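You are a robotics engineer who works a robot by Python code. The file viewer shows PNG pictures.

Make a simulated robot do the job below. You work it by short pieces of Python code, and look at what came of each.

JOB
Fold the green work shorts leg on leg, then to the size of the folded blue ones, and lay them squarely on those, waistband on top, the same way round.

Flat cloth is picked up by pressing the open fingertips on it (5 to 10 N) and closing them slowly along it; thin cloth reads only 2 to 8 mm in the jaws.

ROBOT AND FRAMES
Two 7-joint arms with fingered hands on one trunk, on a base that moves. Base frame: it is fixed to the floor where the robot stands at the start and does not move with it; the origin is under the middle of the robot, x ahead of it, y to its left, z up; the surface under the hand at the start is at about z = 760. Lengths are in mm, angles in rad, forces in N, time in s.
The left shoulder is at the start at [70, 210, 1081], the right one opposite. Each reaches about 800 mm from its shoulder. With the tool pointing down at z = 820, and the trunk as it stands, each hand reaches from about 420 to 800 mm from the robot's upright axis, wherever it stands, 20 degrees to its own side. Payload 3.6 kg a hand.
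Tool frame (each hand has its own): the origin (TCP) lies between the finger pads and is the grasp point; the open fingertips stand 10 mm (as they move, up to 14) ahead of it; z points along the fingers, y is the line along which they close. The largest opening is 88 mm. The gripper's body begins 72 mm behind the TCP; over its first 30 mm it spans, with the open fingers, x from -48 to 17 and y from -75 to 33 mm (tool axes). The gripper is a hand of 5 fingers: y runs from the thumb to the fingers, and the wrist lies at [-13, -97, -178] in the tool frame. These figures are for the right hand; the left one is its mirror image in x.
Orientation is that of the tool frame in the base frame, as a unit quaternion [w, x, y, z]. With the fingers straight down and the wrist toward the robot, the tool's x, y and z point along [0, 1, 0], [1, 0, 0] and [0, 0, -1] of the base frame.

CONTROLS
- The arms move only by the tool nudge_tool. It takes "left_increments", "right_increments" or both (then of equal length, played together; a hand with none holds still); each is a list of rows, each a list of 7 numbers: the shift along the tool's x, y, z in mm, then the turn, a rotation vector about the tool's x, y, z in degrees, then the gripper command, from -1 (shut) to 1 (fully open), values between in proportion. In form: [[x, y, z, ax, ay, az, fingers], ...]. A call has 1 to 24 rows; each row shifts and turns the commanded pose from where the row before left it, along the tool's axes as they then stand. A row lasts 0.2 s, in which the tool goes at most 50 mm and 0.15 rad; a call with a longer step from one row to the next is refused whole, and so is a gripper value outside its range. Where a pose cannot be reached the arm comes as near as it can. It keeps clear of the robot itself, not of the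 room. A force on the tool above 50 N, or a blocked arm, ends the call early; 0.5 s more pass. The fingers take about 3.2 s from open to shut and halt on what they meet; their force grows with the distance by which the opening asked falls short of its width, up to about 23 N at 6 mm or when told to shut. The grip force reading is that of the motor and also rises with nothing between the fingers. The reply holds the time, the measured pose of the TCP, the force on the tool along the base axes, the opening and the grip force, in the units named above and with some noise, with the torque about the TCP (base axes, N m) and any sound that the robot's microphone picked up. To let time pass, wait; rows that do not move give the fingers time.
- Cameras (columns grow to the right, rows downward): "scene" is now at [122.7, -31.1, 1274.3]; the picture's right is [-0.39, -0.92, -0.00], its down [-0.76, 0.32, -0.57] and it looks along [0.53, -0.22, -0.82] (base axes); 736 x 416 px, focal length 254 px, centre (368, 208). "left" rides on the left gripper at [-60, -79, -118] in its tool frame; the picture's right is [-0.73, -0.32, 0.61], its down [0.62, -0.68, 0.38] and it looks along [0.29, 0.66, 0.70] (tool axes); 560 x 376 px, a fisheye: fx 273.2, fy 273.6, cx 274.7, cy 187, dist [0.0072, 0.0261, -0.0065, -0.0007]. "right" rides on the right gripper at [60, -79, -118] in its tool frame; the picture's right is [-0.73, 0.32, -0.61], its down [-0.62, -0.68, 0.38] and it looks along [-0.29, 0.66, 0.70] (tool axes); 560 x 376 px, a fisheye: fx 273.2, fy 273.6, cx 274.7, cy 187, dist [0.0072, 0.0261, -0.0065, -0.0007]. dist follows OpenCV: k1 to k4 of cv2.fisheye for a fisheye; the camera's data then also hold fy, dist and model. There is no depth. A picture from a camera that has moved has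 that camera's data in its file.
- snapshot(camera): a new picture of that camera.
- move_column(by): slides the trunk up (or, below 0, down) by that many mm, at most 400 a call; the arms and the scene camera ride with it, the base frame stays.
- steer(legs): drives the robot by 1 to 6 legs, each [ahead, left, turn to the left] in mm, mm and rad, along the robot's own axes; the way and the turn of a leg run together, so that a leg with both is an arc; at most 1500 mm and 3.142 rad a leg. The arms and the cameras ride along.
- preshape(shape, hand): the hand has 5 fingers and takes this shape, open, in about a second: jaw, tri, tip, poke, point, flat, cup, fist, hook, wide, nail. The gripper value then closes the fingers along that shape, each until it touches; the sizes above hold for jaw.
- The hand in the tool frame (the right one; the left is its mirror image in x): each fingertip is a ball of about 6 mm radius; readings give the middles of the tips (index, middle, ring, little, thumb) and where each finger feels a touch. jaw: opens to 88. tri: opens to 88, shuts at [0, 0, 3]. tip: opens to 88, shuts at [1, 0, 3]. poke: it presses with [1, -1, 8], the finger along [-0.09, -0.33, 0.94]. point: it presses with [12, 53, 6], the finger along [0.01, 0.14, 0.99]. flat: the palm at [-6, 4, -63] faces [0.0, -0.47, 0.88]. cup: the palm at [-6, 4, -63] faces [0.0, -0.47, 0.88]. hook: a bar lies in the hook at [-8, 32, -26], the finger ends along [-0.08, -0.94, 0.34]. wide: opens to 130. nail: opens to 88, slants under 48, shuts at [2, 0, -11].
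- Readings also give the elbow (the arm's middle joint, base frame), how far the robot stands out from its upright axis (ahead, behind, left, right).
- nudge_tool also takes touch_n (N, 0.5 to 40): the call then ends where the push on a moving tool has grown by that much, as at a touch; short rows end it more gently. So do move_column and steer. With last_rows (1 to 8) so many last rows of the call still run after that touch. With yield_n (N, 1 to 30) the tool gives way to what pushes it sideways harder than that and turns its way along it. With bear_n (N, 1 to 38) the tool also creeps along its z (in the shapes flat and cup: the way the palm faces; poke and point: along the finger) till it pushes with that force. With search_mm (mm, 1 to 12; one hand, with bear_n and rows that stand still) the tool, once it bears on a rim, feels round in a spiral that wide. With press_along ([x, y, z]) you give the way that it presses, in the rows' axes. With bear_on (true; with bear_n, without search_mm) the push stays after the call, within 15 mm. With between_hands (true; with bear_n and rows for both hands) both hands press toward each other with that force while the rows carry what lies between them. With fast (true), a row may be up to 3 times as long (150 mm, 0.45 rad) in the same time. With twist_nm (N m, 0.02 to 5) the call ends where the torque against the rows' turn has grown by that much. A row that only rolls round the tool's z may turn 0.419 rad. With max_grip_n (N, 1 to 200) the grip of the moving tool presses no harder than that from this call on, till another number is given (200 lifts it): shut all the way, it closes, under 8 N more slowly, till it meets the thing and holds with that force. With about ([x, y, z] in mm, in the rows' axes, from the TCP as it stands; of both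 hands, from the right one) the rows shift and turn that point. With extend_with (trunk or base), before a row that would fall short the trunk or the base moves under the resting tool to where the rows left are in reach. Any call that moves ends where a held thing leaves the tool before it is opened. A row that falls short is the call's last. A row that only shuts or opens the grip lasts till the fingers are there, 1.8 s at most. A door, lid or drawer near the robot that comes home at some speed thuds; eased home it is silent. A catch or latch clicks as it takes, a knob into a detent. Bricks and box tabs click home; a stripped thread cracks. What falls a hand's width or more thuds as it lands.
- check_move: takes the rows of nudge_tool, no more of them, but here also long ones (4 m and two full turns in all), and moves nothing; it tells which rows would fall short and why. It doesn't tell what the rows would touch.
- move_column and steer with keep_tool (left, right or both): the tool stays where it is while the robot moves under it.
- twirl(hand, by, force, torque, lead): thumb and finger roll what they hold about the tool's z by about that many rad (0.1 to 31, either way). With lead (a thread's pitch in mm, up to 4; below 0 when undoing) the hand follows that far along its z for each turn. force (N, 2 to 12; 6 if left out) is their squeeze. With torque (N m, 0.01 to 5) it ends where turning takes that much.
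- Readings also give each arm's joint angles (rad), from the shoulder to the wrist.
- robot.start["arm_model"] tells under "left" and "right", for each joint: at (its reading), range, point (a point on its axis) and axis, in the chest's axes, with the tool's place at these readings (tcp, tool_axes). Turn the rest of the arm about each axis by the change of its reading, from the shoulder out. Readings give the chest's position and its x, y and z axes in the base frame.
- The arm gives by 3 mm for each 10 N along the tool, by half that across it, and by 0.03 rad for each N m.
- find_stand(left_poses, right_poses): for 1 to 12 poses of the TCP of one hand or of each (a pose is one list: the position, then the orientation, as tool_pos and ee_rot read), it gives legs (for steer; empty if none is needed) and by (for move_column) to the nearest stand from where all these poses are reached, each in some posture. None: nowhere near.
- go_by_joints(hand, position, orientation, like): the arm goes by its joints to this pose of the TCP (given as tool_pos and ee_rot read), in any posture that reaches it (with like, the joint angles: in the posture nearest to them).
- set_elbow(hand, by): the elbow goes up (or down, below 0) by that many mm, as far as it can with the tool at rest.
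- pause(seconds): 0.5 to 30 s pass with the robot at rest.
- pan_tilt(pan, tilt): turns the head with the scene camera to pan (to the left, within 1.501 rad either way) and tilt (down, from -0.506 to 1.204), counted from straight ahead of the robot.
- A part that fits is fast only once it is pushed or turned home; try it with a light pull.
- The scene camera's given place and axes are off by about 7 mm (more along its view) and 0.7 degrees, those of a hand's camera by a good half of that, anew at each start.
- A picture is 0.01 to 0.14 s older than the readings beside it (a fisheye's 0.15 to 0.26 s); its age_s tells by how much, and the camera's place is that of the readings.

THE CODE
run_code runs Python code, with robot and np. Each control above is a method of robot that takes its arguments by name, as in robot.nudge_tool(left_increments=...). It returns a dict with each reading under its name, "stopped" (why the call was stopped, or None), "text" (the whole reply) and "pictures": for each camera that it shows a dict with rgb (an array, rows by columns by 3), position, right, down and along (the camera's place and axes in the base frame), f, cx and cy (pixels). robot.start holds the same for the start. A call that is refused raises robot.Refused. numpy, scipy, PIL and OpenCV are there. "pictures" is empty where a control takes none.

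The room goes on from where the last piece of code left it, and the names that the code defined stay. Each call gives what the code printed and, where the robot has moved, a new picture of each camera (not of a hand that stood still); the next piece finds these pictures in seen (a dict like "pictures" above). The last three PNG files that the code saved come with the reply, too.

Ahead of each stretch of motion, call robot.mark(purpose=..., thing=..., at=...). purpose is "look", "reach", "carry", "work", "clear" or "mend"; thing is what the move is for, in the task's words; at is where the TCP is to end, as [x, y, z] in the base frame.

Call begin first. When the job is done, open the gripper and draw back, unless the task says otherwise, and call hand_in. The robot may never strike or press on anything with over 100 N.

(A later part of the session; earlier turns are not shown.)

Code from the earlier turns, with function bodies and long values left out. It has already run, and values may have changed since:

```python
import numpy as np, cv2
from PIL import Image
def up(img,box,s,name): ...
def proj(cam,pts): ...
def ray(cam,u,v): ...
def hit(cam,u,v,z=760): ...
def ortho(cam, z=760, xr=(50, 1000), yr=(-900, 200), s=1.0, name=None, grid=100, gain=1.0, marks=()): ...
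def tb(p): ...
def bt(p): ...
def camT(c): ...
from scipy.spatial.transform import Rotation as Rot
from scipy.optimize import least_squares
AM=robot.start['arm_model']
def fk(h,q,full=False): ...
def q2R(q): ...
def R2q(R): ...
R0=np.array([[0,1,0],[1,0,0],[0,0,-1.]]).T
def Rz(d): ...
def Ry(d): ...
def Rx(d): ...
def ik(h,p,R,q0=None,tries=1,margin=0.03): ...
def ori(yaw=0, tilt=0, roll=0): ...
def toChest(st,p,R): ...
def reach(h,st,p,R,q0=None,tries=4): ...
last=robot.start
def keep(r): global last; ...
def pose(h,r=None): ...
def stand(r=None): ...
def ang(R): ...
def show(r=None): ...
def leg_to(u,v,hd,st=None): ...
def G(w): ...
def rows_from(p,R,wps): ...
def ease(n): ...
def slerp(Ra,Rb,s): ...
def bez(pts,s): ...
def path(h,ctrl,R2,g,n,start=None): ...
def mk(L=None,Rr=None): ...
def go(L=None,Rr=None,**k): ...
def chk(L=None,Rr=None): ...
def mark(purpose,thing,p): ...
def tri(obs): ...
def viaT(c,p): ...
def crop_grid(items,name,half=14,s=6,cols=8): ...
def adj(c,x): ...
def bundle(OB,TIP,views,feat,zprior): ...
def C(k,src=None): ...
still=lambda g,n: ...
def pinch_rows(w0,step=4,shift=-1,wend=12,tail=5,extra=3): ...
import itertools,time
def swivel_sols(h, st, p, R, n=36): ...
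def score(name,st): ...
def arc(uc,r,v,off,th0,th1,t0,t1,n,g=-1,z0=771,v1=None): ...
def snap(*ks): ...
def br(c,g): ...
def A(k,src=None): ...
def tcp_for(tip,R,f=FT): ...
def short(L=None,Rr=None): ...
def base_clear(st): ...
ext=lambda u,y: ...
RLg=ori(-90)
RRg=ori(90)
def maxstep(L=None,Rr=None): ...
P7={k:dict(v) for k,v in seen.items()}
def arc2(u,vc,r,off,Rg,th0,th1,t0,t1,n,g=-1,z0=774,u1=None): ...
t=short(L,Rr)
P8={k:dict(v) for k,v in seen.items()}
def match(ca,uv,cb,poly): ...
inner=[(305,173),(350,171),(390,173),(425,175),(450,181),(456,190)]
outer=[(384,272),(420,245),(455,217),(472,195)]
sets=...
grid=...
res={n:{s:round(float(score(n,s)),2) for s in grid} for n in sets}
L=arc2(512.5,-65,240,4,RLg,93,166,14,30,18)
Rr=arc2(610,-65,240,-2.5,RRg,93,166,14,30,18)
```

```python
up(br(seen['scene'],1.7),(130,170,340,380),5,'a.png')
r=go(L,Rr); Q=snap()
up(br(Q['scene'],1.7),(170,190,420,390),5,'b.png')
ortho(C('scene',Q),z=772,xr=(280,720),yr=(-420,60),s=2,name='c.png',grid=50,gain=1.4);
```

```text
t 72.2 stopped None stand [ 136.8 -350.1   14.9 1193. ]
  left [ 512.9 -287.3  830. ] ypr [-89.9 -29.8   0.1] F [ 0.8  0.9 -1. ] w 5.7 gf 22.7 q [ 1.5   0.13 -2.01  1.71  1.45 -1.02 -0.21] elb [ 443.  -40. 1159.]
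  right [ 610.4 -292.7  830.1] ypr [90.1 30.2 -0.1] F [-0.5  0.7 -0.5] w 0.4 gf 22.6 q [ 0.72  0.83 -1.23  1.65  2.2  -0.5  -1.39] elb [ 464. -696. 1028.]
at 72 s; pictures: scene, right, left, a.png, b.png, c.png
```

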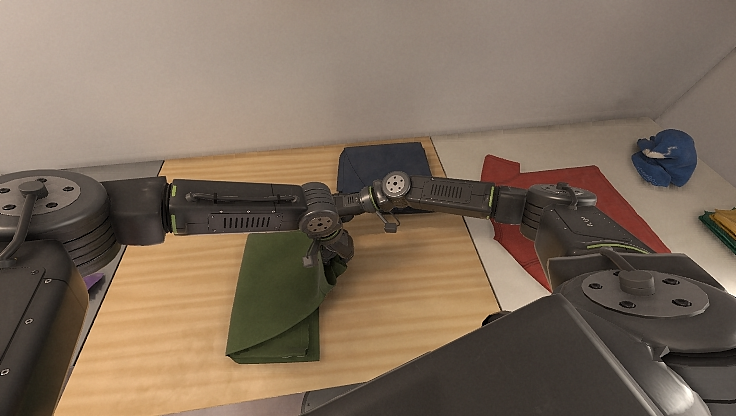

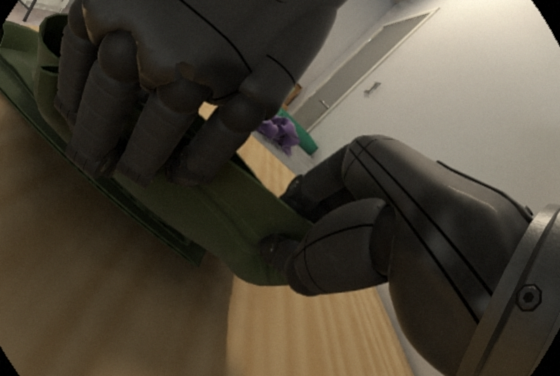

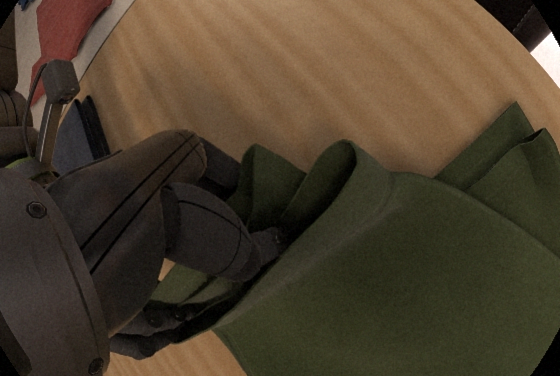

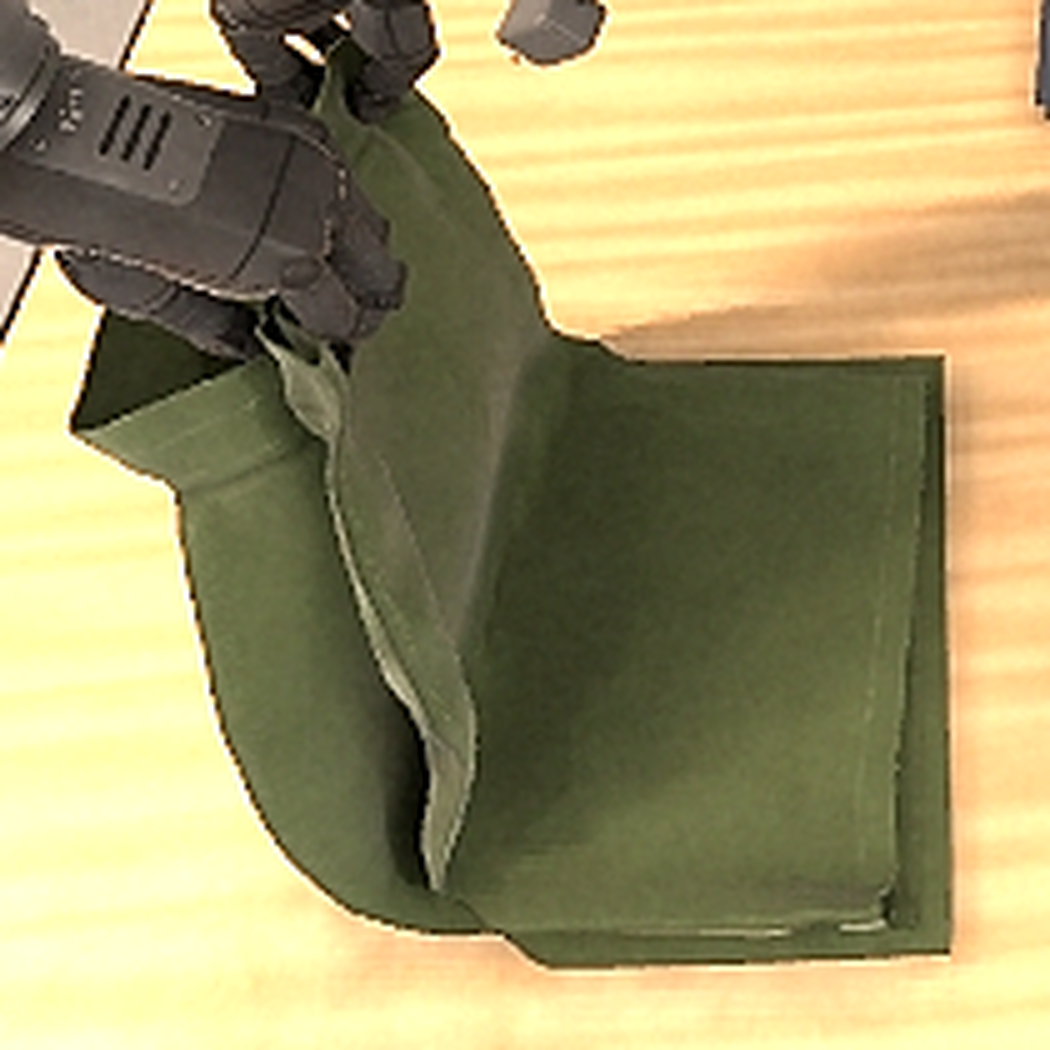

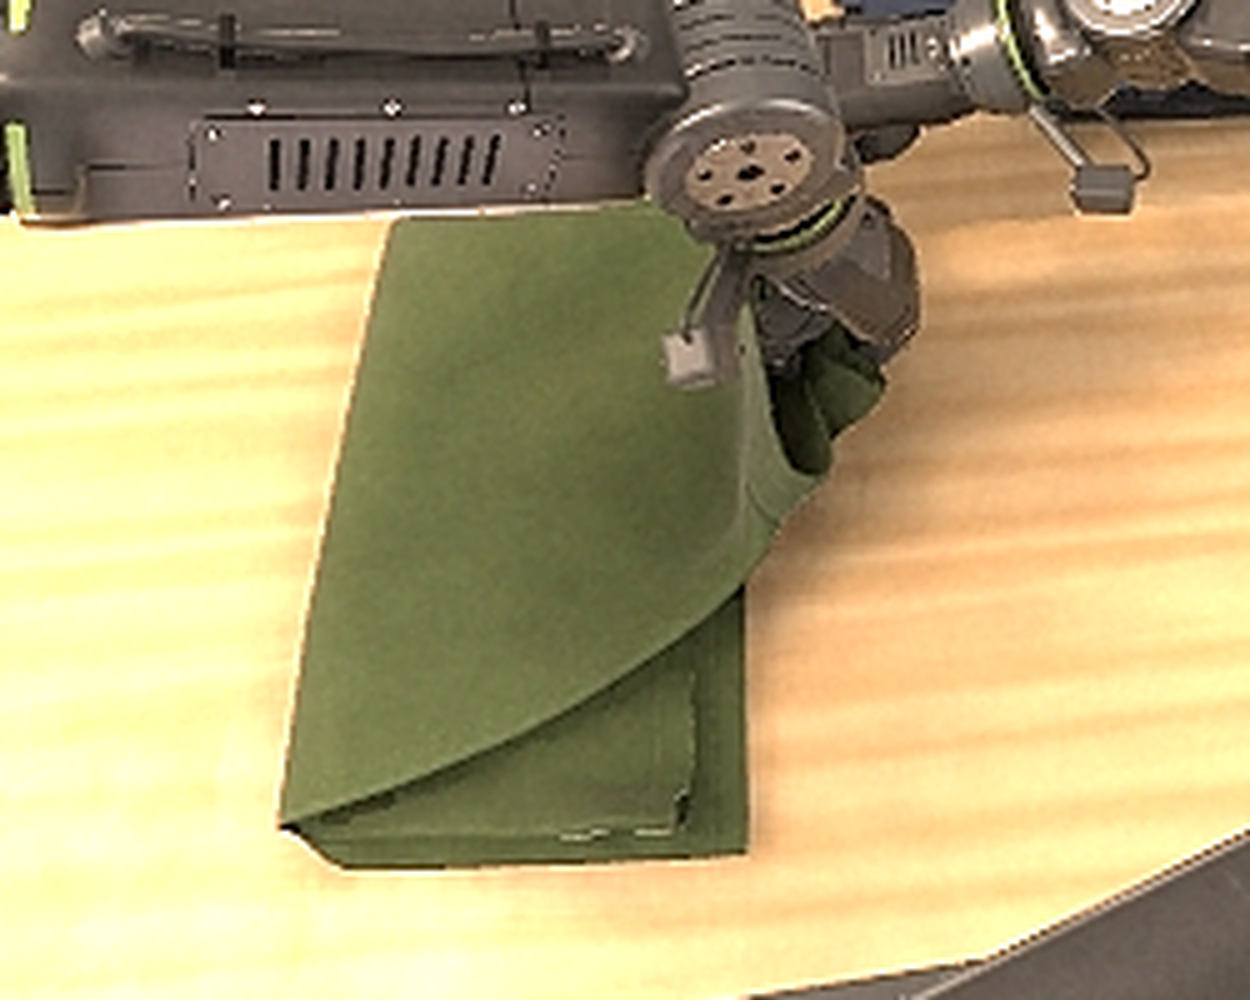

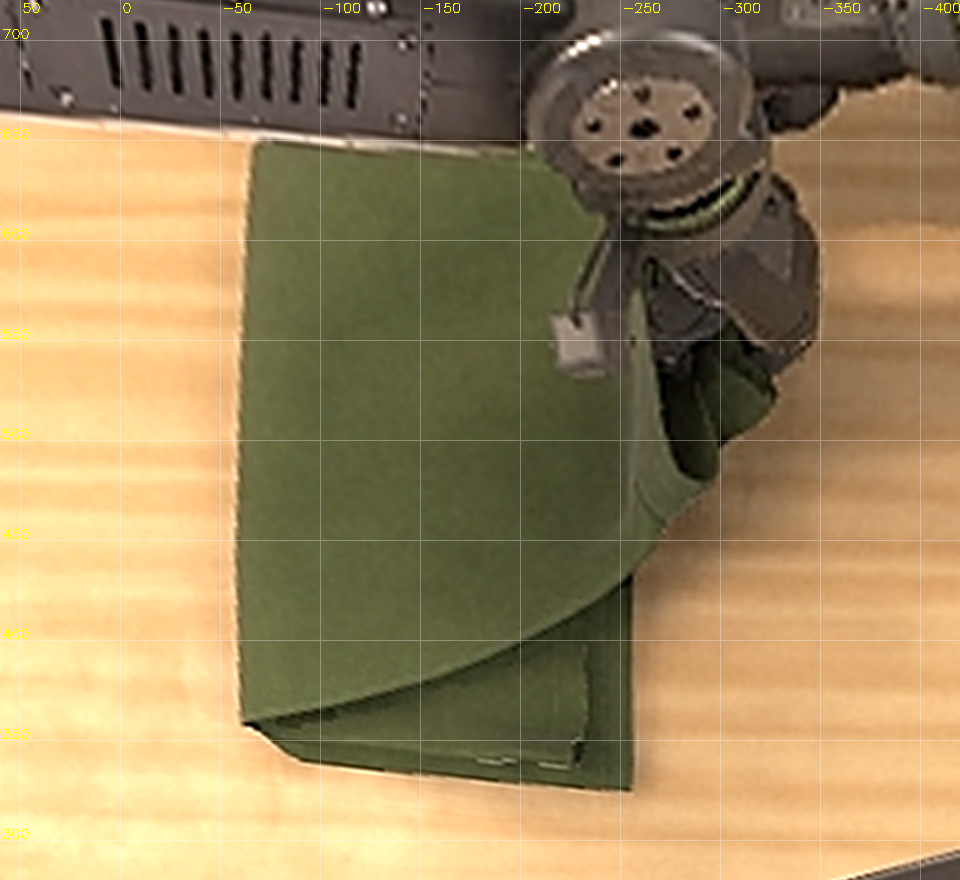

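```python
L=path('left',[[512,-302,815],[512,-305,794]],Rx(30)@RLg,-1,5); Rr=path('right',[[610,-307.5,815],[610,-310.5,794]],Rx(30)@RRg,-1,5)
t=short(L,Rr); print(t)
r=go(L,Rr); Q=snap('scene')
ortho(C('scene',Q),z=780,xr=(280,720),yr=(-420,60),s=2,name='a.png',grid=50,gain=1.4);
mark('clear','green work shorts, waistband',[610,-395,850])
L=[(L[-1][0],L[-1][1],G(30))]*2; Rr=[(Rr[-1][0],Rr[-1][1],G(30))]*2
L+=path('left',[[512,-360,792],[512,-395,800],[505,-395,850]],Rx(12)@RLg,G(40),12); Rr+=path('right',[[610,-365,792],[610,-400,800],[617,-400,850]],Rx(12)@RRg,G(40),12)
t=short(L,Rr); print(t,maxstep(L,Rr))
if 'short' not in t:
    r=go(L,Rr); Q=snap()
    ortho(C('scene',Q),z=780,xr=(280,720),yr=(-420,60),s=2,name='b.png',grid=50,gain=1.4);
    Image.fromarray(np.hstack([br(Q['left'],2.2),br(Q['right'],1.8)])).resize((1680,564)).save('c.png')
```

```text
every row is in reach
t 73.9 stopped None stand [ 136.8 -350.1   14.9 1192.1]
  left [ 512.2 -304.2  794. ] ypr [-89.8 -30.4  -0. ] F [ 0.2  0.7 -0.2] w 5.7 gf 22.6 q [ 1.43  0.04 -2.06  1.61  1.42 -0.98 -0.2 ] elb [ 446.  -64. 1137.]
  right [ 609.1 -310.   794.2] ypr [90.  29.8 -0. ] F [-0.2  1.2 -0.3] w 0.4 gf 23.0 q [ 0.61  0.8  -1.16  1.56  2.25 -0.55 -1.52] elb [ 449. -695. 1009.]
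every row is in reach [(14, 12.7, 0.034), (14, 12.6, 0.033)]
t 77.2 stopped None stand [ 136.8 -350.1   14.9 1192.8]
  left [ 504.7 -395.7  850.1] ypr [-90.2 -12.    0.2] F [ 0.4  0.5 -0.9] w 39.9 gf 0.1 q [ 1.42  0.04 -1.89  1.68  1.45 -0.84 -0.19] elb [ 446.  -68. 1137.]
  right [ 618.2 -400.2  849.6] ypr [89.7 12.3  0.2] F [-0.2 -0.2  0.1] w 39.5 gf 0.1 q [ 0.94  1.09 -1.38  1.81  1.93 -0.64 -1.02] elb [ 459. -751. 1099.]
at 77 s; pictures: scene, right, left, a.png, b.png, c.png
```

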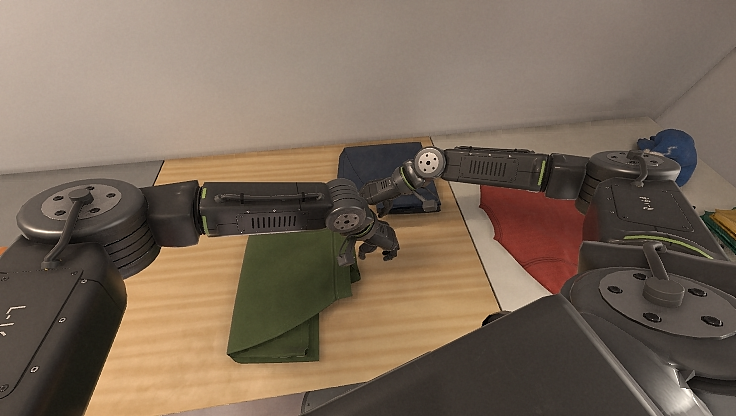

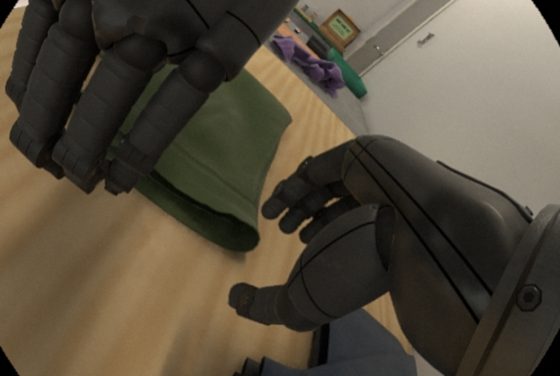

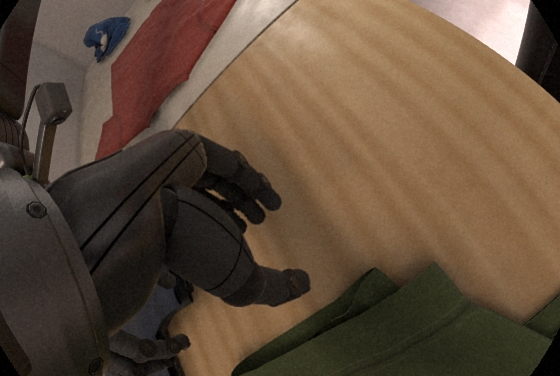

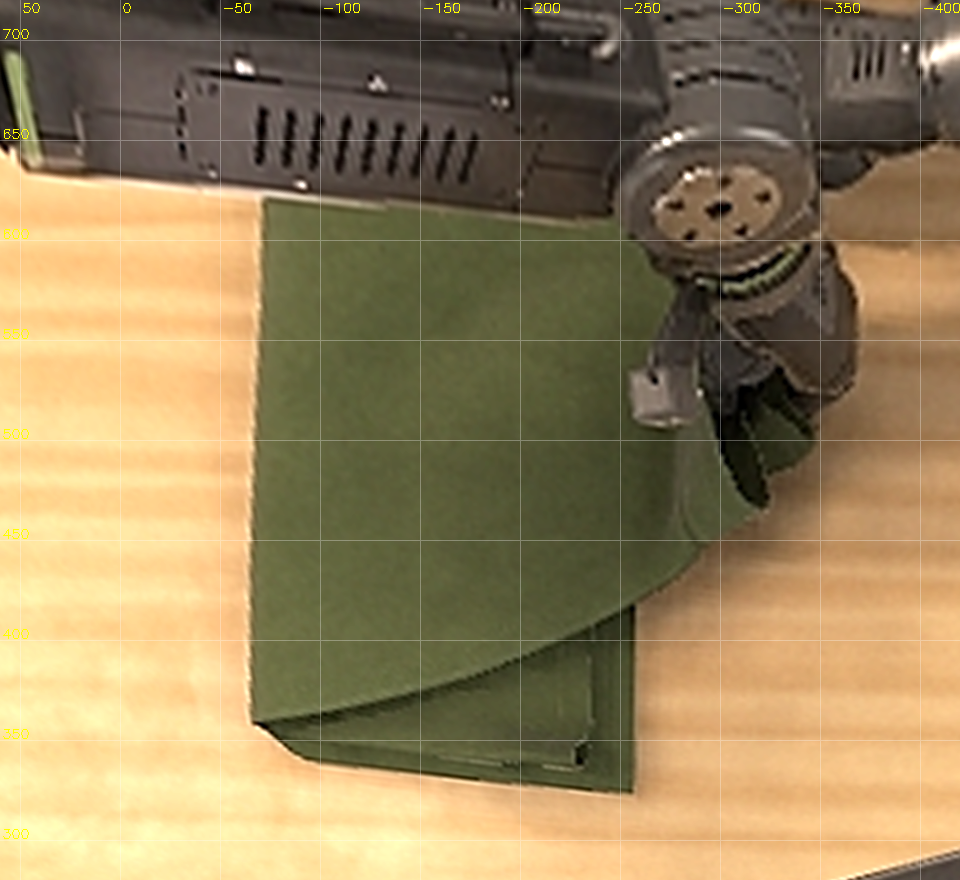

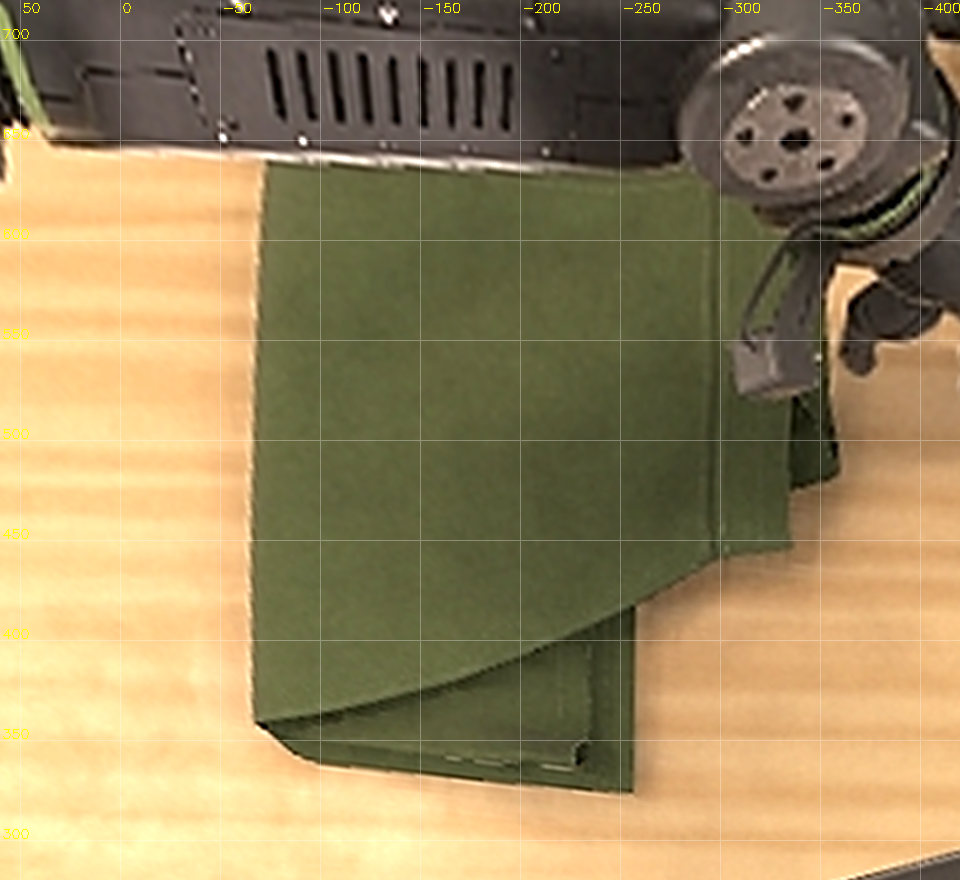

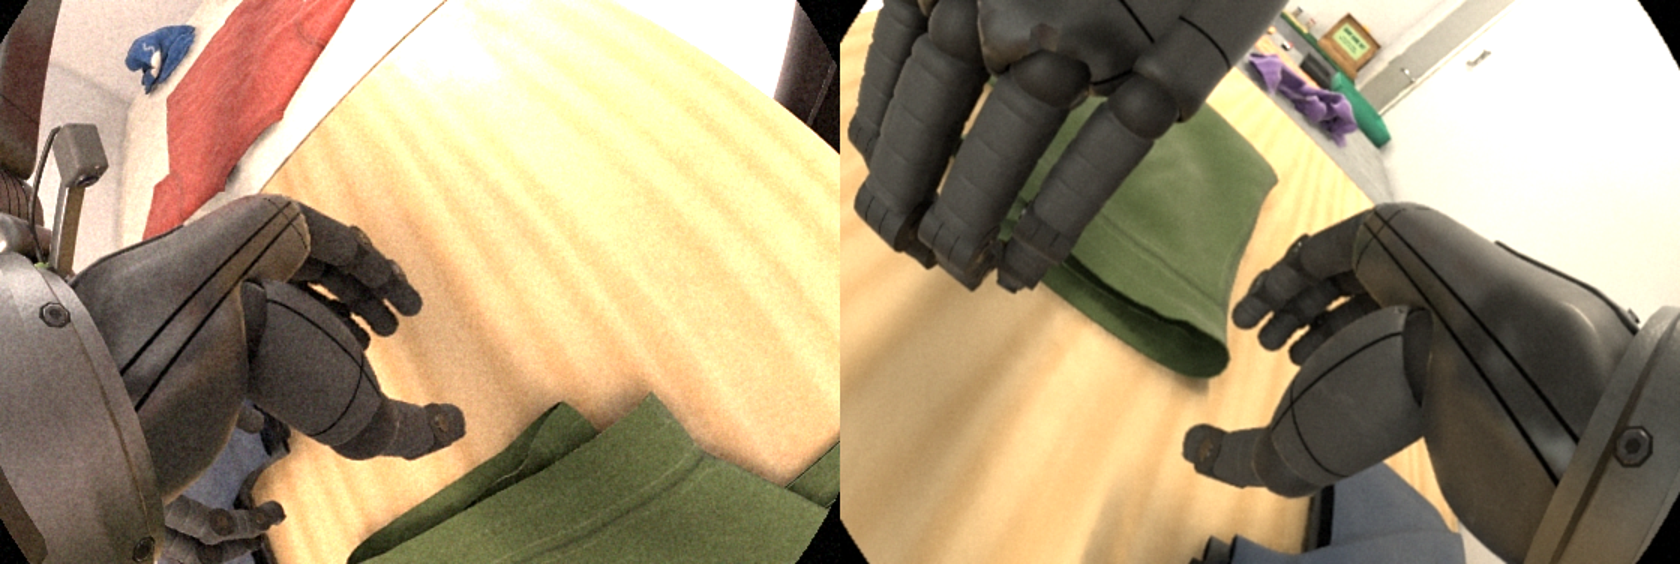

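```python
P9={k:dict(v) for k,v in seen.items()}
def edge_line(cam,uv,st):
    p=bt(cam['position']); d=bt(ray(cam,*uv)); M=Rz(st[2]).T
    return (M@(p-np.array([st[0],st[1],0])))[:2].round(),np.degrees(np.arctan2(*(M@d)[1::-1])).round(1)
stA=(137.3,-86,26.9); stB=stand()
print(edge_line(A('left',P7),(501,50),stA),edge_line(A('left',P7),(401,16),stA))
print(edge_line(A('left',P8),(468,95),stA),edge_line(A('left',P8),(530,145),stA))
print(edge_line(A('left',P9),(518,60),stB))
mark('reach','green work shorts, by their fold',[600,-88,775])
for yl in (85,75,65):
    pl,Rl=pose('left'); n=24
    L=[(bez([pl,[480,-330,880],[400,-200,880],[398,-88,835]],s),Rx(12*(1-s))@ori(-90+(yl+90)*s),G(56)) for s in 0.8*np.arange(1,n+1)/n+0.2*ease(n)]
    Rr=path('right',[[640,-330,880],[640,-150,880],[600,-88,835]],ori(90),G(56),n)
    ex=lambda u,y:[([u,-88,775],ori(y),0),([u,-115,775],ori(y),-1),([u,-150,880],ori(y),-1)]
    print(yl,short(L+ex(398,yl)[:0],Rr),maxstep(L,Rr))
    print('   ',short(L[1::2]+ex(398,yl),Rr[1::2]+ex(600,90)))
```

```text
(array([421., 194.]), np.float64(-170.1)) (array([421., 194.]), np.float64(-148.5))
(array([325., -59.]), np.float64(-172.4)) (array([325., -59.]), np.float64(159.3))
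(array([301., -72.]), np.float64(-173.7))
85 left hand would fall short: row 18, 19, 20, 21, 23 (row 18: joint 6, 7 at its end (1 is at the shoulder); short by 16.0 mm and 0.14 rad; another posture of the arm reache [(24, 16.0, 0.135), (24, 19.6, 0.011)]
    left hand would fall short: row 9, 10, 11, 12, 13, 14, 15 (row 9: joint 6, 7 at its end (1 is at the shoulder); short by 16.0 mm and 0.14 rad; another posture of the arm 
75 left hand would fall short: row 19, 20, 21, 23 (row 19: joint 3, 6, 7 at its end (1 is at the shoulder); short by 16.0 mm and 0.122 rad; the last pose is in reach with th [(24, 16.0, 0.127), (24, 19.6, 0.011)]
    left hand would fall short: row 10, 11, 12, 13, 14, 15 (row 10: joint 3, 6, 7 at its end (1 is at the shoulder); short by 31.0 mm and 0.244 rad; another posture of the ar
65 left hand would fall short: row 18, 19, 20, 22 (row 18: joint 3, 4, 6 at its end (1 is at the shoulder); short by 9.0 mm and 0.052 rad; the last pose is in reach with the [(24, 16.0, 0.119), (24, 19.6, 0.011)]
    left hand would fall short: row 9, 10, 11, 12, 13, 14, 15 (row 9: joint 3, 4, 6 at its end (1 is at the shoulder); short by 9.0 mm and 0.052 rad; another posture of the a
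at 77 s; pictures: scene
```

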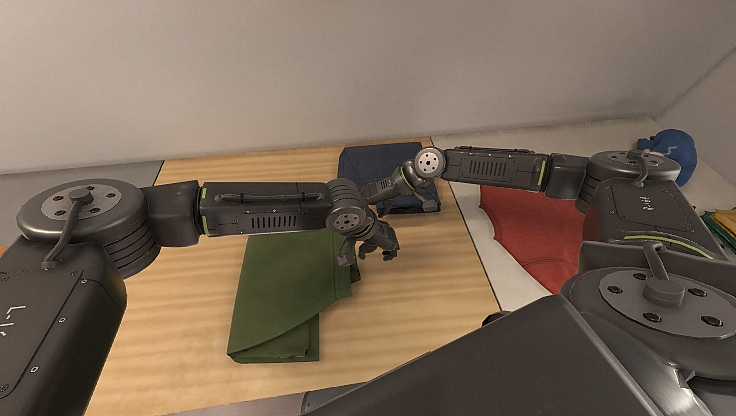

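```python
def margin(h,q):
    rg=np.array(AM[h]['range']); return np.minimum(q-rg[:,0],rg[:,1]-q)
def best_ik(h,st,p,R,n=14,seed=0):
    pc,Rc=toChest(st,p,R); rg=np.array(AM[h]['range']); rng=np.random.default_rng(seed); out=[]
    for k in range(n):
        s=np.array([rng.uniform(0,2.2),rng.uniform(-.3,1.5),rng.uniform(-2.4,0),rng.uniform(1,2.2),rng.uniform(-2.5,2.5),rng.uniform(-1.2,1.2),rng.uniform(-2.8,2.8)])
        def f(q):
            pp,RR=fk(h,q); return np.r_[pp-pc,200*Rot.from_matrix(RR@Rc.T).as_rotvec(),3*np.maximum(0,0.7-margin(h,q))**2]
        r=least_squares(f,s,bounds=(rg[:,0],rg[:,1]),max_nfev=50)
        if np.linalg.norm(r.fun[:6])<1:
            el=fk(h,r.x,True)[2][3]
            out.append((round(float(margin(h,r.x).min()),2),r.x.round(2).tolist(),el.round().tolist()))
    out.sort(reverse=True); u=[]
    for o in out:
        if all(np.abs(np.array(o[1])-np.array(x[1])).max()>0.5 for x in u): u.append(o)
    return u[:3]
for st in [stand(),(60,-350,15,1193),(100,-380,35,1193),(60,-350,15,1100)]:
    for yl in (85,60,0):
        print(np.round(st),yl,best_ik('left',st,[398,-100,775],ori(yl),10))
```

```text
[ 137. -350.   15. 1193.] 85 [(0.0, [1.58, 0.18, -2.57, 2.14, 1.09, -1.4, -2.91], [373.0, 252.0, -20.0]), (0.0, [1.58, 0.18, -2.57, 2.14, -2.05, 1.4, 0.23], [373.0, 252.0, -20.0])]
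[ 137. -350.   15. 1193.] 60 [(0.1, [-0.51, -0.25, -0.23, 2.25, 2.34, 1.32, -2.33], [-51.0, 128.0, -271.0]), (0.1, [-0.51, -0.25, -0.23, 2.25, -0.8, -1.32, 0.81], [-51.0, 128.0, -271.0])]
[ 137. -350.   15. 1193.] 0 [(0.17, [0.12, 1.06, -1.05, 2.34, -0.01, -1.06, 1.12], [103.0, 467.0, -168.0]), (0.17, [-0.38, 0.71, -0.42, 2.34, 0.08, -1.08, 0.56], [4.0, 401.0, -234.0])]
[  60 -350   15 1193] 85 [(0.06, [1.62, 0.16, -2.51, 1.9, -1.94, 1.33, -0.02], [375.0, 244.0, -9.0])]
[  60 -350   15 1193] 60 [(0.04, [1.59, 0.27, -2.51, 2.04, -2.32, 1.38, -0.25], [369.0, 278.0, -19.0]), (0.04, [-0.25, -0.31, -0.19, 2.04, 2.32, 1.37, -2.35], [26.0, 112.0, -289.0]), (0.0, [1.55, 0.31, -2.47, 2.04, 0.79, -1.41, 2.85], [365.0, 288.0, -27.0])]
[  60 -350   15 1193] 0 [(0.36, [0.69, 0.97, -1.48, 2.15, 0.17, -1.03, 1.24], [195.0, 449.0, -150.0]), (0.22, [-0.18, 0.41, -0.34, 2.15, 0.16, -1.19, 0.26], [44.0, 325.0, -286.0])]
[ 100 -380   35 1193] 85 [(0.09, [1.6, -0.07, -2.47, 1.79, -1.98, 1.32, -0.21], [374.0, 171.0, -12.0])]
[ 100 -380   35 1193] 60 [(0.09, [1.57, 0.07, -2.45, 1.93, -2.37, 1.32, -0.46], [376.0, 213.0, -22.0]), (0.08, [-0.2, -0.28, -0.41, 1.93, 2.38, 1.34, -2.44], [36.0, 115.0, -291.0]), (0.07, [1.55, 0.09, -2.42, 1.93, 0.75, -1.35, 2.66], [375.0, 221.0, -29.0])]
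[ 100 -380   35 1193] 0 [(0.49, [1.16, 0.69, -1.96, 2.02, 0.28, -0.87, 1.28], [297.0, 385.0, -112.0]), (0.26, [0.15, 0.48, -0.74, 2.02, 0.3, -1.15, 0.27], [133.0, 336.0, -274.0]), (0.06, [0.63, 0.72, -1.33, 2.02, -2.8, 1.0, -2.36], [221.0, 392.0, -198.0])]
[  60 -350   15 1100] 85 [(0.05, [1.94, 0.15, -2.51, 2.11, -1.74, 1.29, -0.06], [362.0, 241.0, 88.0])]
[  60 -350   15 1100] 60 [(0.04, [1.92, 0.25, -2.53, 2.26, -2.11, 1.32, -0.25], [359.0, 271.0, 82.0]), (0.04, [1.88, 0.31, -2.48, 2.26, 1.01, -1.38, 2.85], [359.0, 287.0, 68.0])]
[  60 -350   15 1100] 0 [(0.13, [1.47, 1.0, -2.09, 2.38, 0.38, -1.08, 1.52], [252.0, 456.0, -33.0]), (0.13, [0.59, 1.02, -1.12, 2.38, 0.4, -1.27, 1.04], [182.0, 459.0, -145.0]), (0.11, [1.34, 1.04, -1.94, 2.38, -2.75, 1.11, -1.71], [241.0, 461.0, -52.0])]
at 77 s; pictures: none, as the robot has not moved
```

```python
def ik2(h,st,p,R,seeds):
    pc,Rc=toChest(st,p,R); rg=np.array(AM[h]['range']); best=(-1,None)
    for s in seeds:
        def f(q):
            pp,RR=fk(h,q); return np.r_[pp-pc,200*Rot.from_matrix(RR@Rc.T).as_rotvec(),3*np.maximum(0,0.6-margin(h,q))**2]
        r=least_squares(f,np.clip(s,rg[:,0]+.01,rg[:,1]-.01),bounds=(rg[:,0],rg[:,1]),max_nfev=25)
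        if np.linalg.norm(r.fun[:6])<1.5:
            m=float(margin(h,r.x).min())
            if m>best[0]: best=(round(m,2),r.x.round(2).tolist())
    return best
RL3=Ry(-10)@ori(80); print(RL3[:,2],ang(RL3))
t0=time.time(); out=[]
for st in itertools.product([130,180,230],[-380,-320,-260],[0,15,30,45],[1280,1380]):
    if base_clear(st)<30: continue
    b=swivel_sols('right',st,[600,-100,775],ori(90),24)[0]
    if b<0.2: continue
    a=ik2('left',st,[398,-100,775],RL3,[[1.2,0.2,-2.2,1.6,0.6,-1,2.5],[0,0,-0.6,1.6,-0.6,-1,1.2]])
    out.append((min(a[0],round(float(b),2)),st,a,round(float(b),2)))
out.sort(key=lambda o:-o[0]); print(time.time()-t0)
for o in out[:12]: print(o)
```

```text
[ 0.17364818  0.         -0.98480775] [80.14892388  1.72794107 -9.85107612]
2.0637266635894775
(0.37, (180, -380, 45, 1380), (0.37, [-0.12, 0.03, -0.74, 1.33, -0.8, -1.04, 1.76]), 0.6)
(0.34, (180, -320, 30, 1380), (0.34, [-0.34, -0.04, -0.55, 1.43, -0.99, -1.08, 1.88]), 0.46)
(0.33, (180, -320, 45, 1380), (0.33, [-0.18, -0.04, -0.8, 1.3, -0.93, -1.09, 1.84]), 0.87)
(0.32, (230, -320, 30, 1380), (0.32, [-0.44, 0.07, -0.6, 1.54, -0.98, -1.09, 1.94]), 0.57)
(0.29, (180, -380, 30, 1280), (0.29, [-0.47, -0.1, -0.35, 1.91, -0.85, -1.13, 1.39]), 0.56)
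(0.29, (230, -320, 45, 1280), (0.29, [-0.53, -0.04, -0.64, 1.87, -0.97, -1.13, 1.45]), 1.03)
(0.29, (230, -260, 30, 1380), (0.29, [-0.47, -0.04, -0.66, 1.45, -1.12, -1.13, 2.03]), 0.76)
(0.29, (230, -260, 45, 1380), (0.29, [-0.35, -0.02, -0.86, 1.37, -1.07, -1.12, 1.95]), 1.02)
(0.28, (180, -380, 45, 1280), (0.28, [-0.33, -0.09, -0.54, 1.77, -0.84, -1.13, 1.32]), 0.92)
(0.28, (230, -320, 45, 1380), (0.28, [-0.24, 0.12, -0.88, 1.44, -0.88, -1.14, 1.91]), 0.87)
(0.27, (130, -320, 45, 1380), (0.27, [-0.03, -0.13, -0.86, 1.11, -0.87, -1.12, 1.89]), 0.66)
(0.27, (180, -260, 30, 1380), (0.27, [-0.36, -0.13, -0.63, 1.35, -1.11, -1.13, 1.98]), 0.73)
at 77 s; pictures: none, as the robot has not moved
```

```python
print(base_clear((180,-350,38,0)))
keep(robot.move_column(by=185)); keep(robot.steer(legs=[leg_to(180,-350,38)])); show()
def lin(n,k=0.25): return (1-k)*np.arange(1,n+1)/n+k*ease(n)
pl,Rl=pose('left'); y0=ang(Rl)[0]; T0=Rl@ori(y0).T
for yl in (85,75):
    n=22
    L=[(bez([pl,[440,-160,940],[398,-88,900],[398,-88,835]],s),slerp(T0,Ry(-9),s)@ori(y0+(yl-y0)*s),G(56)) for s in lin(n)]
    Rr=path('right',[[630,-150,940],[600,-88,900],[600,-88,835]],ori(90),G(56),n)
    ex=lambda u,R:[([u,-88,775],R,0),([u,-115,775],R,-1)]
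    print(yl,short(L+ex(398,L[-1][1]),Rr+ex(600,ori(90))),maxstep(L,Rr))
Q=snap('scene'); ortho(C('scene',Q),z=780,xr=(280,720),yr=(-420,60),s=2,name='b.png',grid=50,gain=1.4);
```

```text
73.7579916792912
t 82.1 stopped None stand [ 180.2 -352.6   38.3 1377.6]
  left [ 535.4 -247.6 1034.2] ypr [-67.1 -12.1   0.1] F [-0.3  0.4 -0.4] w 39.9 gf 0.0 q [ 1.42  0.04 -1.89  1.68  1.46 -0.83 -0.19] elb [ 352.   30. 1322.]
  right [ 641.6 -207.8 1034.2] ypr [112.9  12.3   0.4] F [-0.3 -0.  -0.2] w 39.5 gf 0.0 q [ 0.94  1.09 -1.39  1.81  1.94 -0.64 -1.02] elb [ 633. -594. 1284.]
85 every row is in reach [(22, 18.9, 0.13), (22, 14.5, 0.026)]
75 every row is in reach [(22, 18.9, 0.122), (22, 14.5, 0.026)]
at 82 s; pictures: scene, right, left, b.png
```

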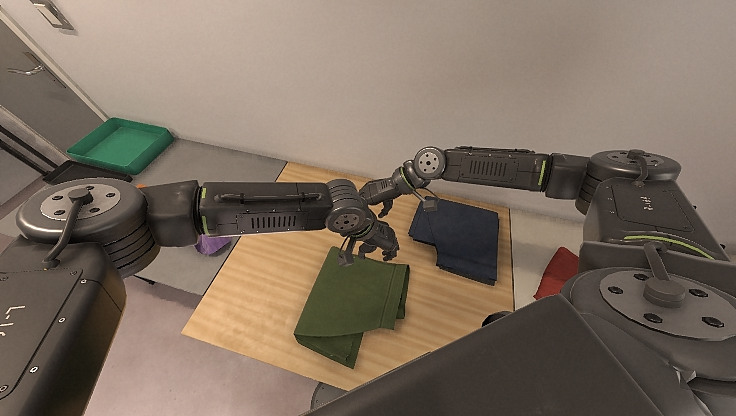

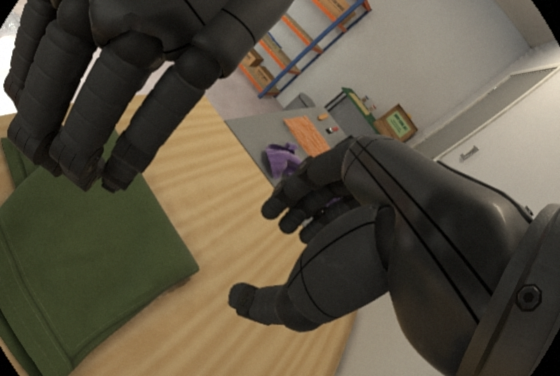

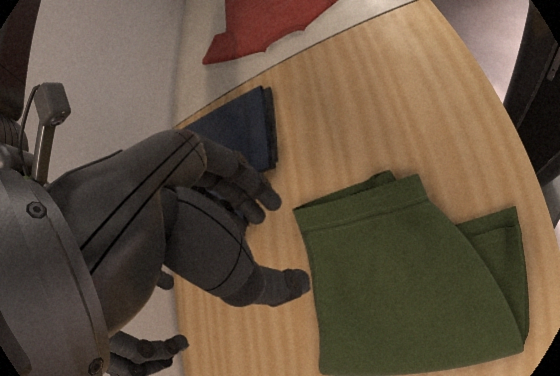

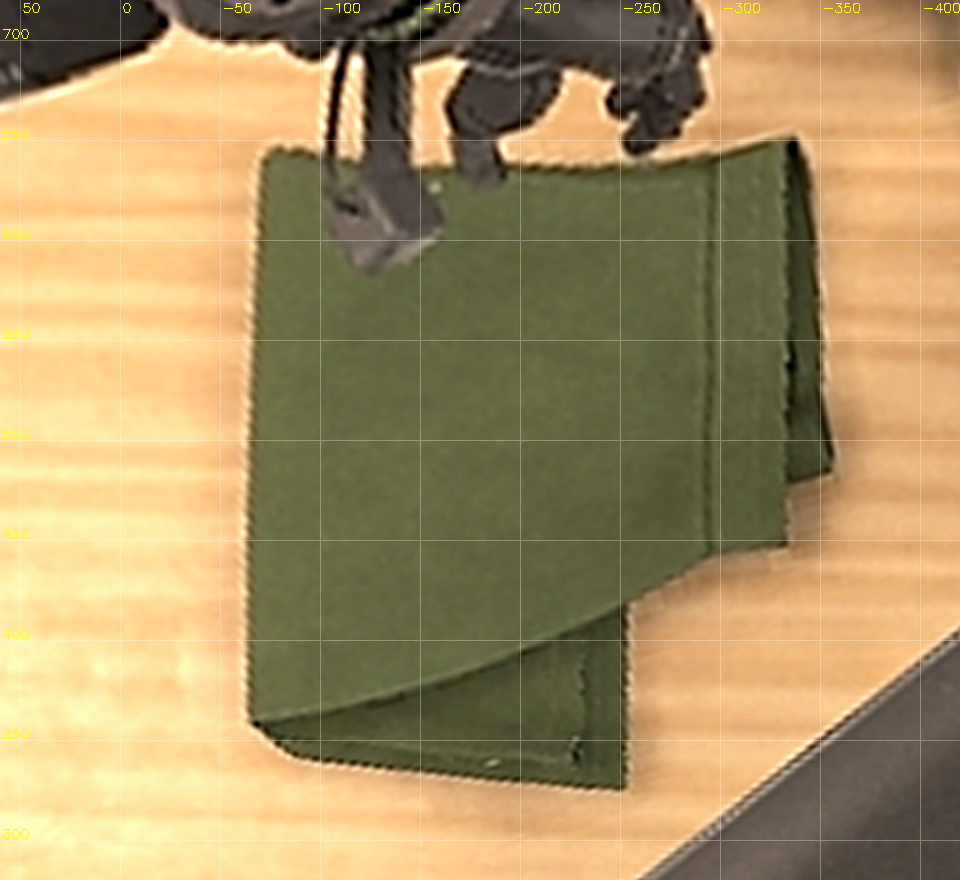

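```python
P10={k:dict(v) for k,v in seen.items()}
n=22; yl=86
L=[(bez([pl,[440,-160,940],[398,-86,900],[398,-86,835]],s),slerp(T0,Ry(-7),s)@ori(y0+(yl-y0)*s),G(56)) for s in lin(n)]
Rr=path('right',[[630,-150,940],[600,-91,900],[600,-91,835]],ori(91),G(56),n)
ex=lambda u,R:[([u,-88,775],R,0),([u,-115,775],R,-1)]
t=short(L+ex(398,L[-1][1]),Rr+ex(600,ori(90))); print(t)
if 'short' not in t:
    r=go(L,Rr); Q=snap()
    ims=[ortho(C(k,Q),z=778,xr=(310,680),yr=(-200,20),s=2,grid=20,gain=g) for k,g in (('scene',1.5),('left',2.3),('right',1.8))]
    Image.fromarray(np.hstack(ims)).save('b.png')
```

```text
every row is in reach
t 87.7 stopped None stand [ 180.3 -352.7   38.3 1377.9]
  left [398.8 -85.7 834.6] ypr [86.1  0.5 -6.9] F [ 0.1 -0.2 -0.2] w 55.5 gf 0.1 q [-0.16  0.12 -0.77  1.65 -0.7  -1.41  1.75] elb [  72. -149. 1072.]
  right [599.7 -90.6 835.5] ypr [90.9  0.1  0.2] F [0.1 0.  0.2] w 55.5 gf 0.0 q [ 0.78  0.45 -1.55  1.21  0.98 -0.4  -0.01] elb [ 592. -433. 1174.]
at 88 s; pictures: scene, right, left, b.png
```

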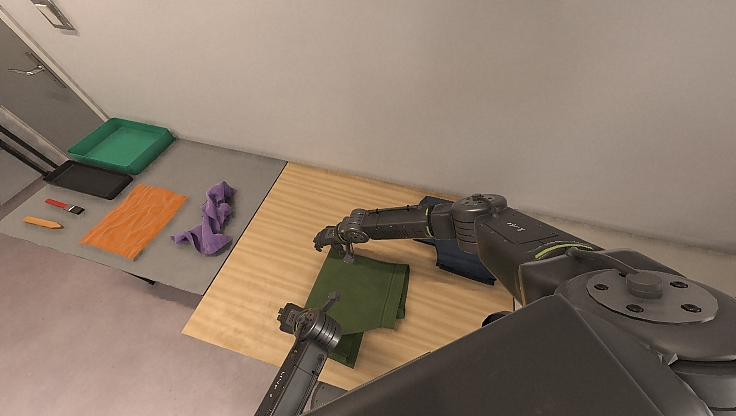

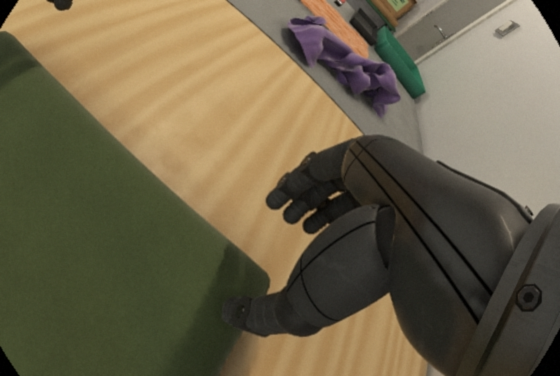

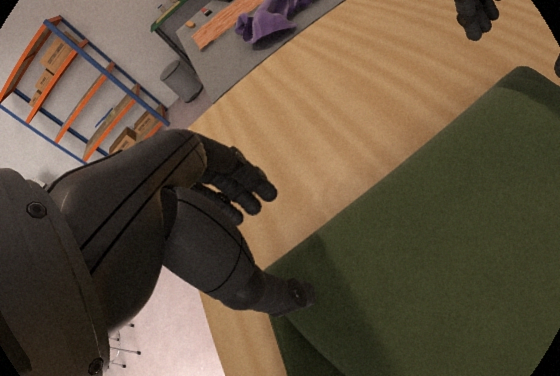

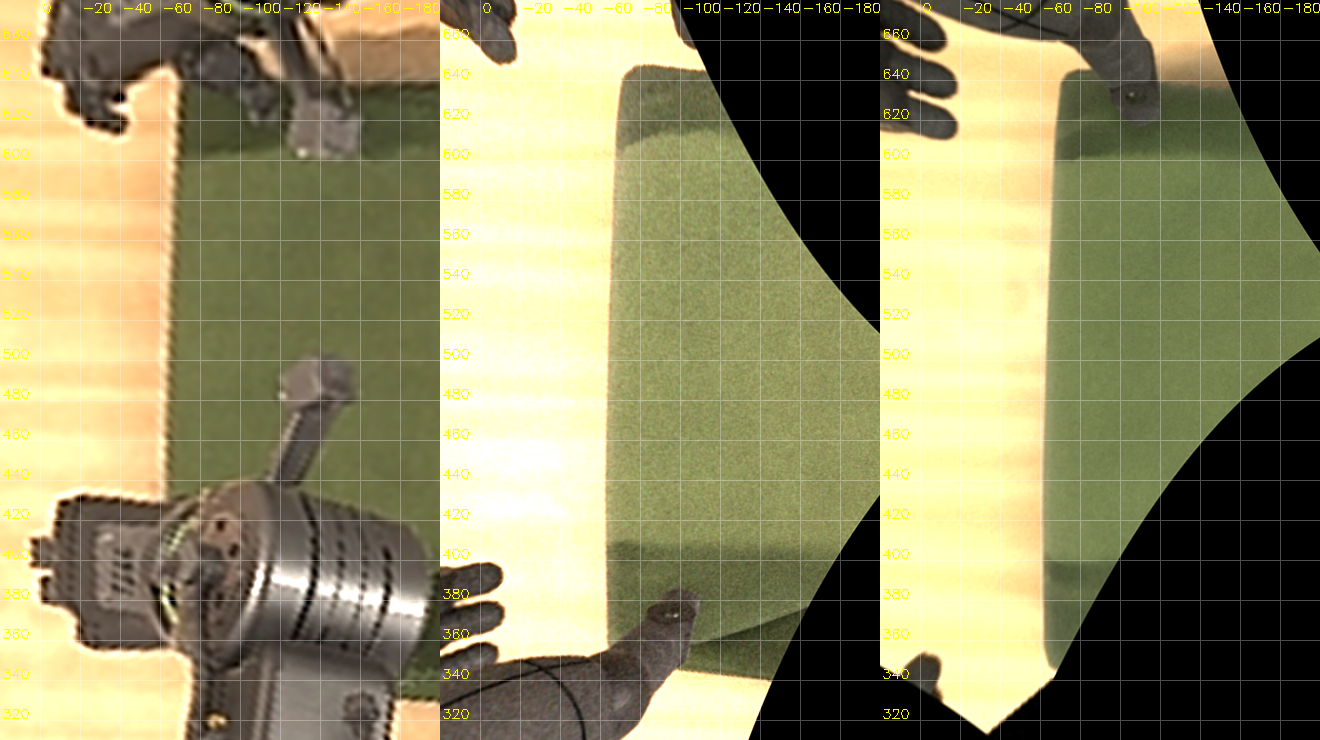

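```python
RL3=Rx(-2)@Ry(-7)@ori(87); RR3=Rx(-3)@ori(91)
L=path('left',[[398,-86,810],[398,-86,782]],RL3,G(56),6); Rr=path('right',[[600,-91,810],[600,-91,782]],RR3,G(56),6)
def carry_pose(M,psi,half,h,tilt=0,roll=0):
    sg=1 if h=='right' else -1; a=np.radians(psi)
    return np.array(M,float)+sg*half*np.array([np.sin(a),-np.cos(a),0]),Rz(psi)@Ry(-tilt)@Rx(roll)@R0
def lift_path(M0,psi0,half,n,RLs,RRs,M1=(586,-179,1062),psi1=42):
    Ls=[];Rs=[]
    for s in ease(n):
        M=bez([M0,[M0[0],M0[1]-25,900],[M0[0]+10,M0[1]-70,1062],M1],s); k=np.clip((s-0.3)/0.7,0,1); k=k*k*(3-2*k)
        psi=psi0+(psi1-psi0)*k
        for h,out,Rs0 in (('left',Ls,RLs),('right',Rs,RRs)):
            p,R=carry_pose(M,psi,half,h); D=carry_pose(M0,psi0,half,h)[1].T@Rs0
            out.append((p,R@slerp(D,np.eye(3),k),-1))
    return Ls,Rs
L2,R2=lift_path([499,-118,775],88.6,101,14,RL3,RR3)
pin=lambda u,v,R:[([u,v,775],R,0),([u,v-30,775],R,-1)]
t=short(L+pin(398,-86,RL3)+L2,Rr+pin(600,-91,RR3)+R2); print(t)
if 'short' not in t:
    go(L,Rr)
    r=keep(robot.nudge_tool(left_increments=still(G(56),7),right_increments=still(G(56),7),bear_n=7)); show()
    print({k:v for k,v in r.items() if 'touch' in k or 'fingertips' in k})
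```

```text
left hand would fall short: row 13, 14, 15, 16, 17, 18, 19, 20, 21, 22 (row 13: the arm would meet the robot's body; short by 11.0 mm and 0.0 rad; another posture of the
at 88 s; pictures: scene
```

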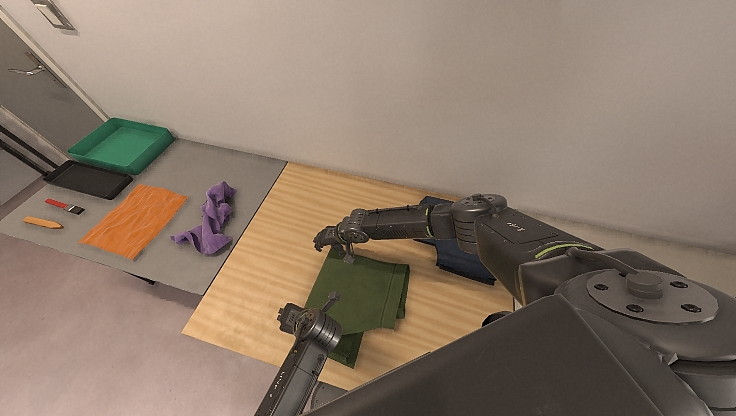

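```python
def lift_path(M0,psi0,half,n,RLs,RRs,ctrl,psi1,k0=0.1,k1=1.0):
    Ls=[];Rs=[]
    for s in ease(n):
        M=bez([M0]+ctrl,s); k=np.clip((s-k0)/(k1-k0),0,1); k=0.5*k+0.5*k*k*(3-2*k)
        psi=psi0+(psi1-psi0)*k
        for h,out,Rs0 in (('left',Ls,RLs),('right',Rs,RRs)):
            p,R=carry_pose(M,psi,half,h); D=carry_pose(M0,psi0,half,h)[1].T@Rs0
            out.append((p,R@slerp(D,np.eye(3),k),-1))
    return Ls,Rs
pre=lambda u,v,R:[([u,v,775],R,0),([u,v-30,775],R,-1)]
M0=[499,-118,775]
for ctrl,psi1,k0,k1 in (([[499,-118,880],[540,-110,1040],[600,-130,1062]],38,0.15,0.9),([[499,-110,880],[560,-80,1020],[620,-110,1062]],35,0.1,0.8),([[510,-110,860],[580,-80,980],[630,-120,1062]],30,0.05,0.8),([[505,-118,860],[580,-150,980],[620,-170,1062]],25,0.05,0.8)):
    L2,R2=lift_path(M0,88.6,101,20,RL3,RR3,ctrl,psi1,k0,k1)
    print(ctrl,robot.check_move(**mk(pre(398,-86,RL3)+L2,pre(600,-91,RR3)+R2))['text'].split('\nleft fingertips')[0])
```

```text
[[499, -118, 880], [540, -110, 1040], [600, -130, 1062]] left hand would fall short: row 14, 15, 16, 17, 18, 19, 20, 21, 22 (row 14: the arm would meet the robot's body; short by 12.0 mm and 0.052 rad; another posture of the arm reaches the last pose; with extend_with the robot looks for a place from which the rows are in reach)
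[[499, -110, 880], [560, -80, 1020], [620, -110, 1062]] left hand would fall short: row 16, 17, 18, 19, 20, 21, 22 (row 16: the arm would meet the robot's body; short by 16.0 mm and 0.052 rad; another posture of the arm reaches the last pose; with extend_with the robot looks for a place from which the rows are in reach)
[[510, -110, 860], [580, -80, 980], [630, -120, 1062]] every row is in reach
[[505, -118, 860], [580, -150, 980], [620, -170, 1062]] every row is in reach
at 88 s; pictures: scene
```

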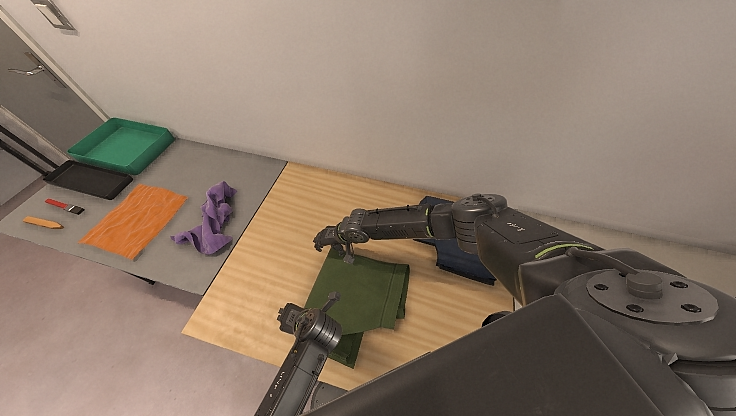

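```python
t=short(L,Rr); print(t)
if 'short' not in t:
    go(L,Rr)
    r=keep(robot.nudge_tool(left_increments=still(G(56),7),right_increments=still(G(56),7),bear_n=7)); show()
    print({k:v for k,v in r.items() if 'touch' in k or 'fingertips' in k})
```

```text
every row is in reach
t 89.6 stopped None stand [ 180.3 -352.7   38.3 1377.6]
  left [398.2 -86.5 782.5] ypr [87.1 -1.5 -7.4] F [ 0.2 -0.2  0.3] w 55.5 gf 0.1 q [-0.16  0.05 -0.7   1.44 -0.73 -1.24  1.82] elb [  86. -163. 1071.]
  right [600.2 -91.2 781.9] ypr [91.  -3.  -0.1] F [-0.1 -0.1  0.3] w 55.5 gf 0.1 q [ 0.76  0.29 -1.62  0.89  1.26 -0.31 -0.3 ] elb [ 565. -395. 1158.]
t 91.5 stopped None stand [ 180.3 -352.6   38.3 1377.7]
  left [399.  -86.6 775. ] ypr [87.  -1.9 -7.4] F [-1.9  1.7  5.8] w 54.7 gf 0.1 q [-0.14  0.04 -0.69  1.4  -0.72 -1.21  1.83] elb [  90. -162. 1071.]
  right [600.1 -91.2 774. ] ypr [90.9 -3.2 -0.1] F [-0.5  0.2  6.1] w 55.9 gf 0.1 q [ 0.75  0.26 -1.61  0.82  1.35 -0.3  -0.41] elb [ 558. -388. 1154.]
{'left_fingertips': [[-5.1, 33.4, 3.1], [8.9, 33.9, 3.7], [22.5, 33.6, 0.2], [34.7, 33.2, -10.9], [-0.4, -34.2, 2.0]], 'right_fingertips': [[5.2, 34.4, 3.3], [-9.5, 34.2, 2.5], [-22.7, 33.9, 0.5], [-36.7, 36.4, -11.2], [-0.1, -34.8, 2.3]]}
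at 92 s; pictures: scene, right, left
```

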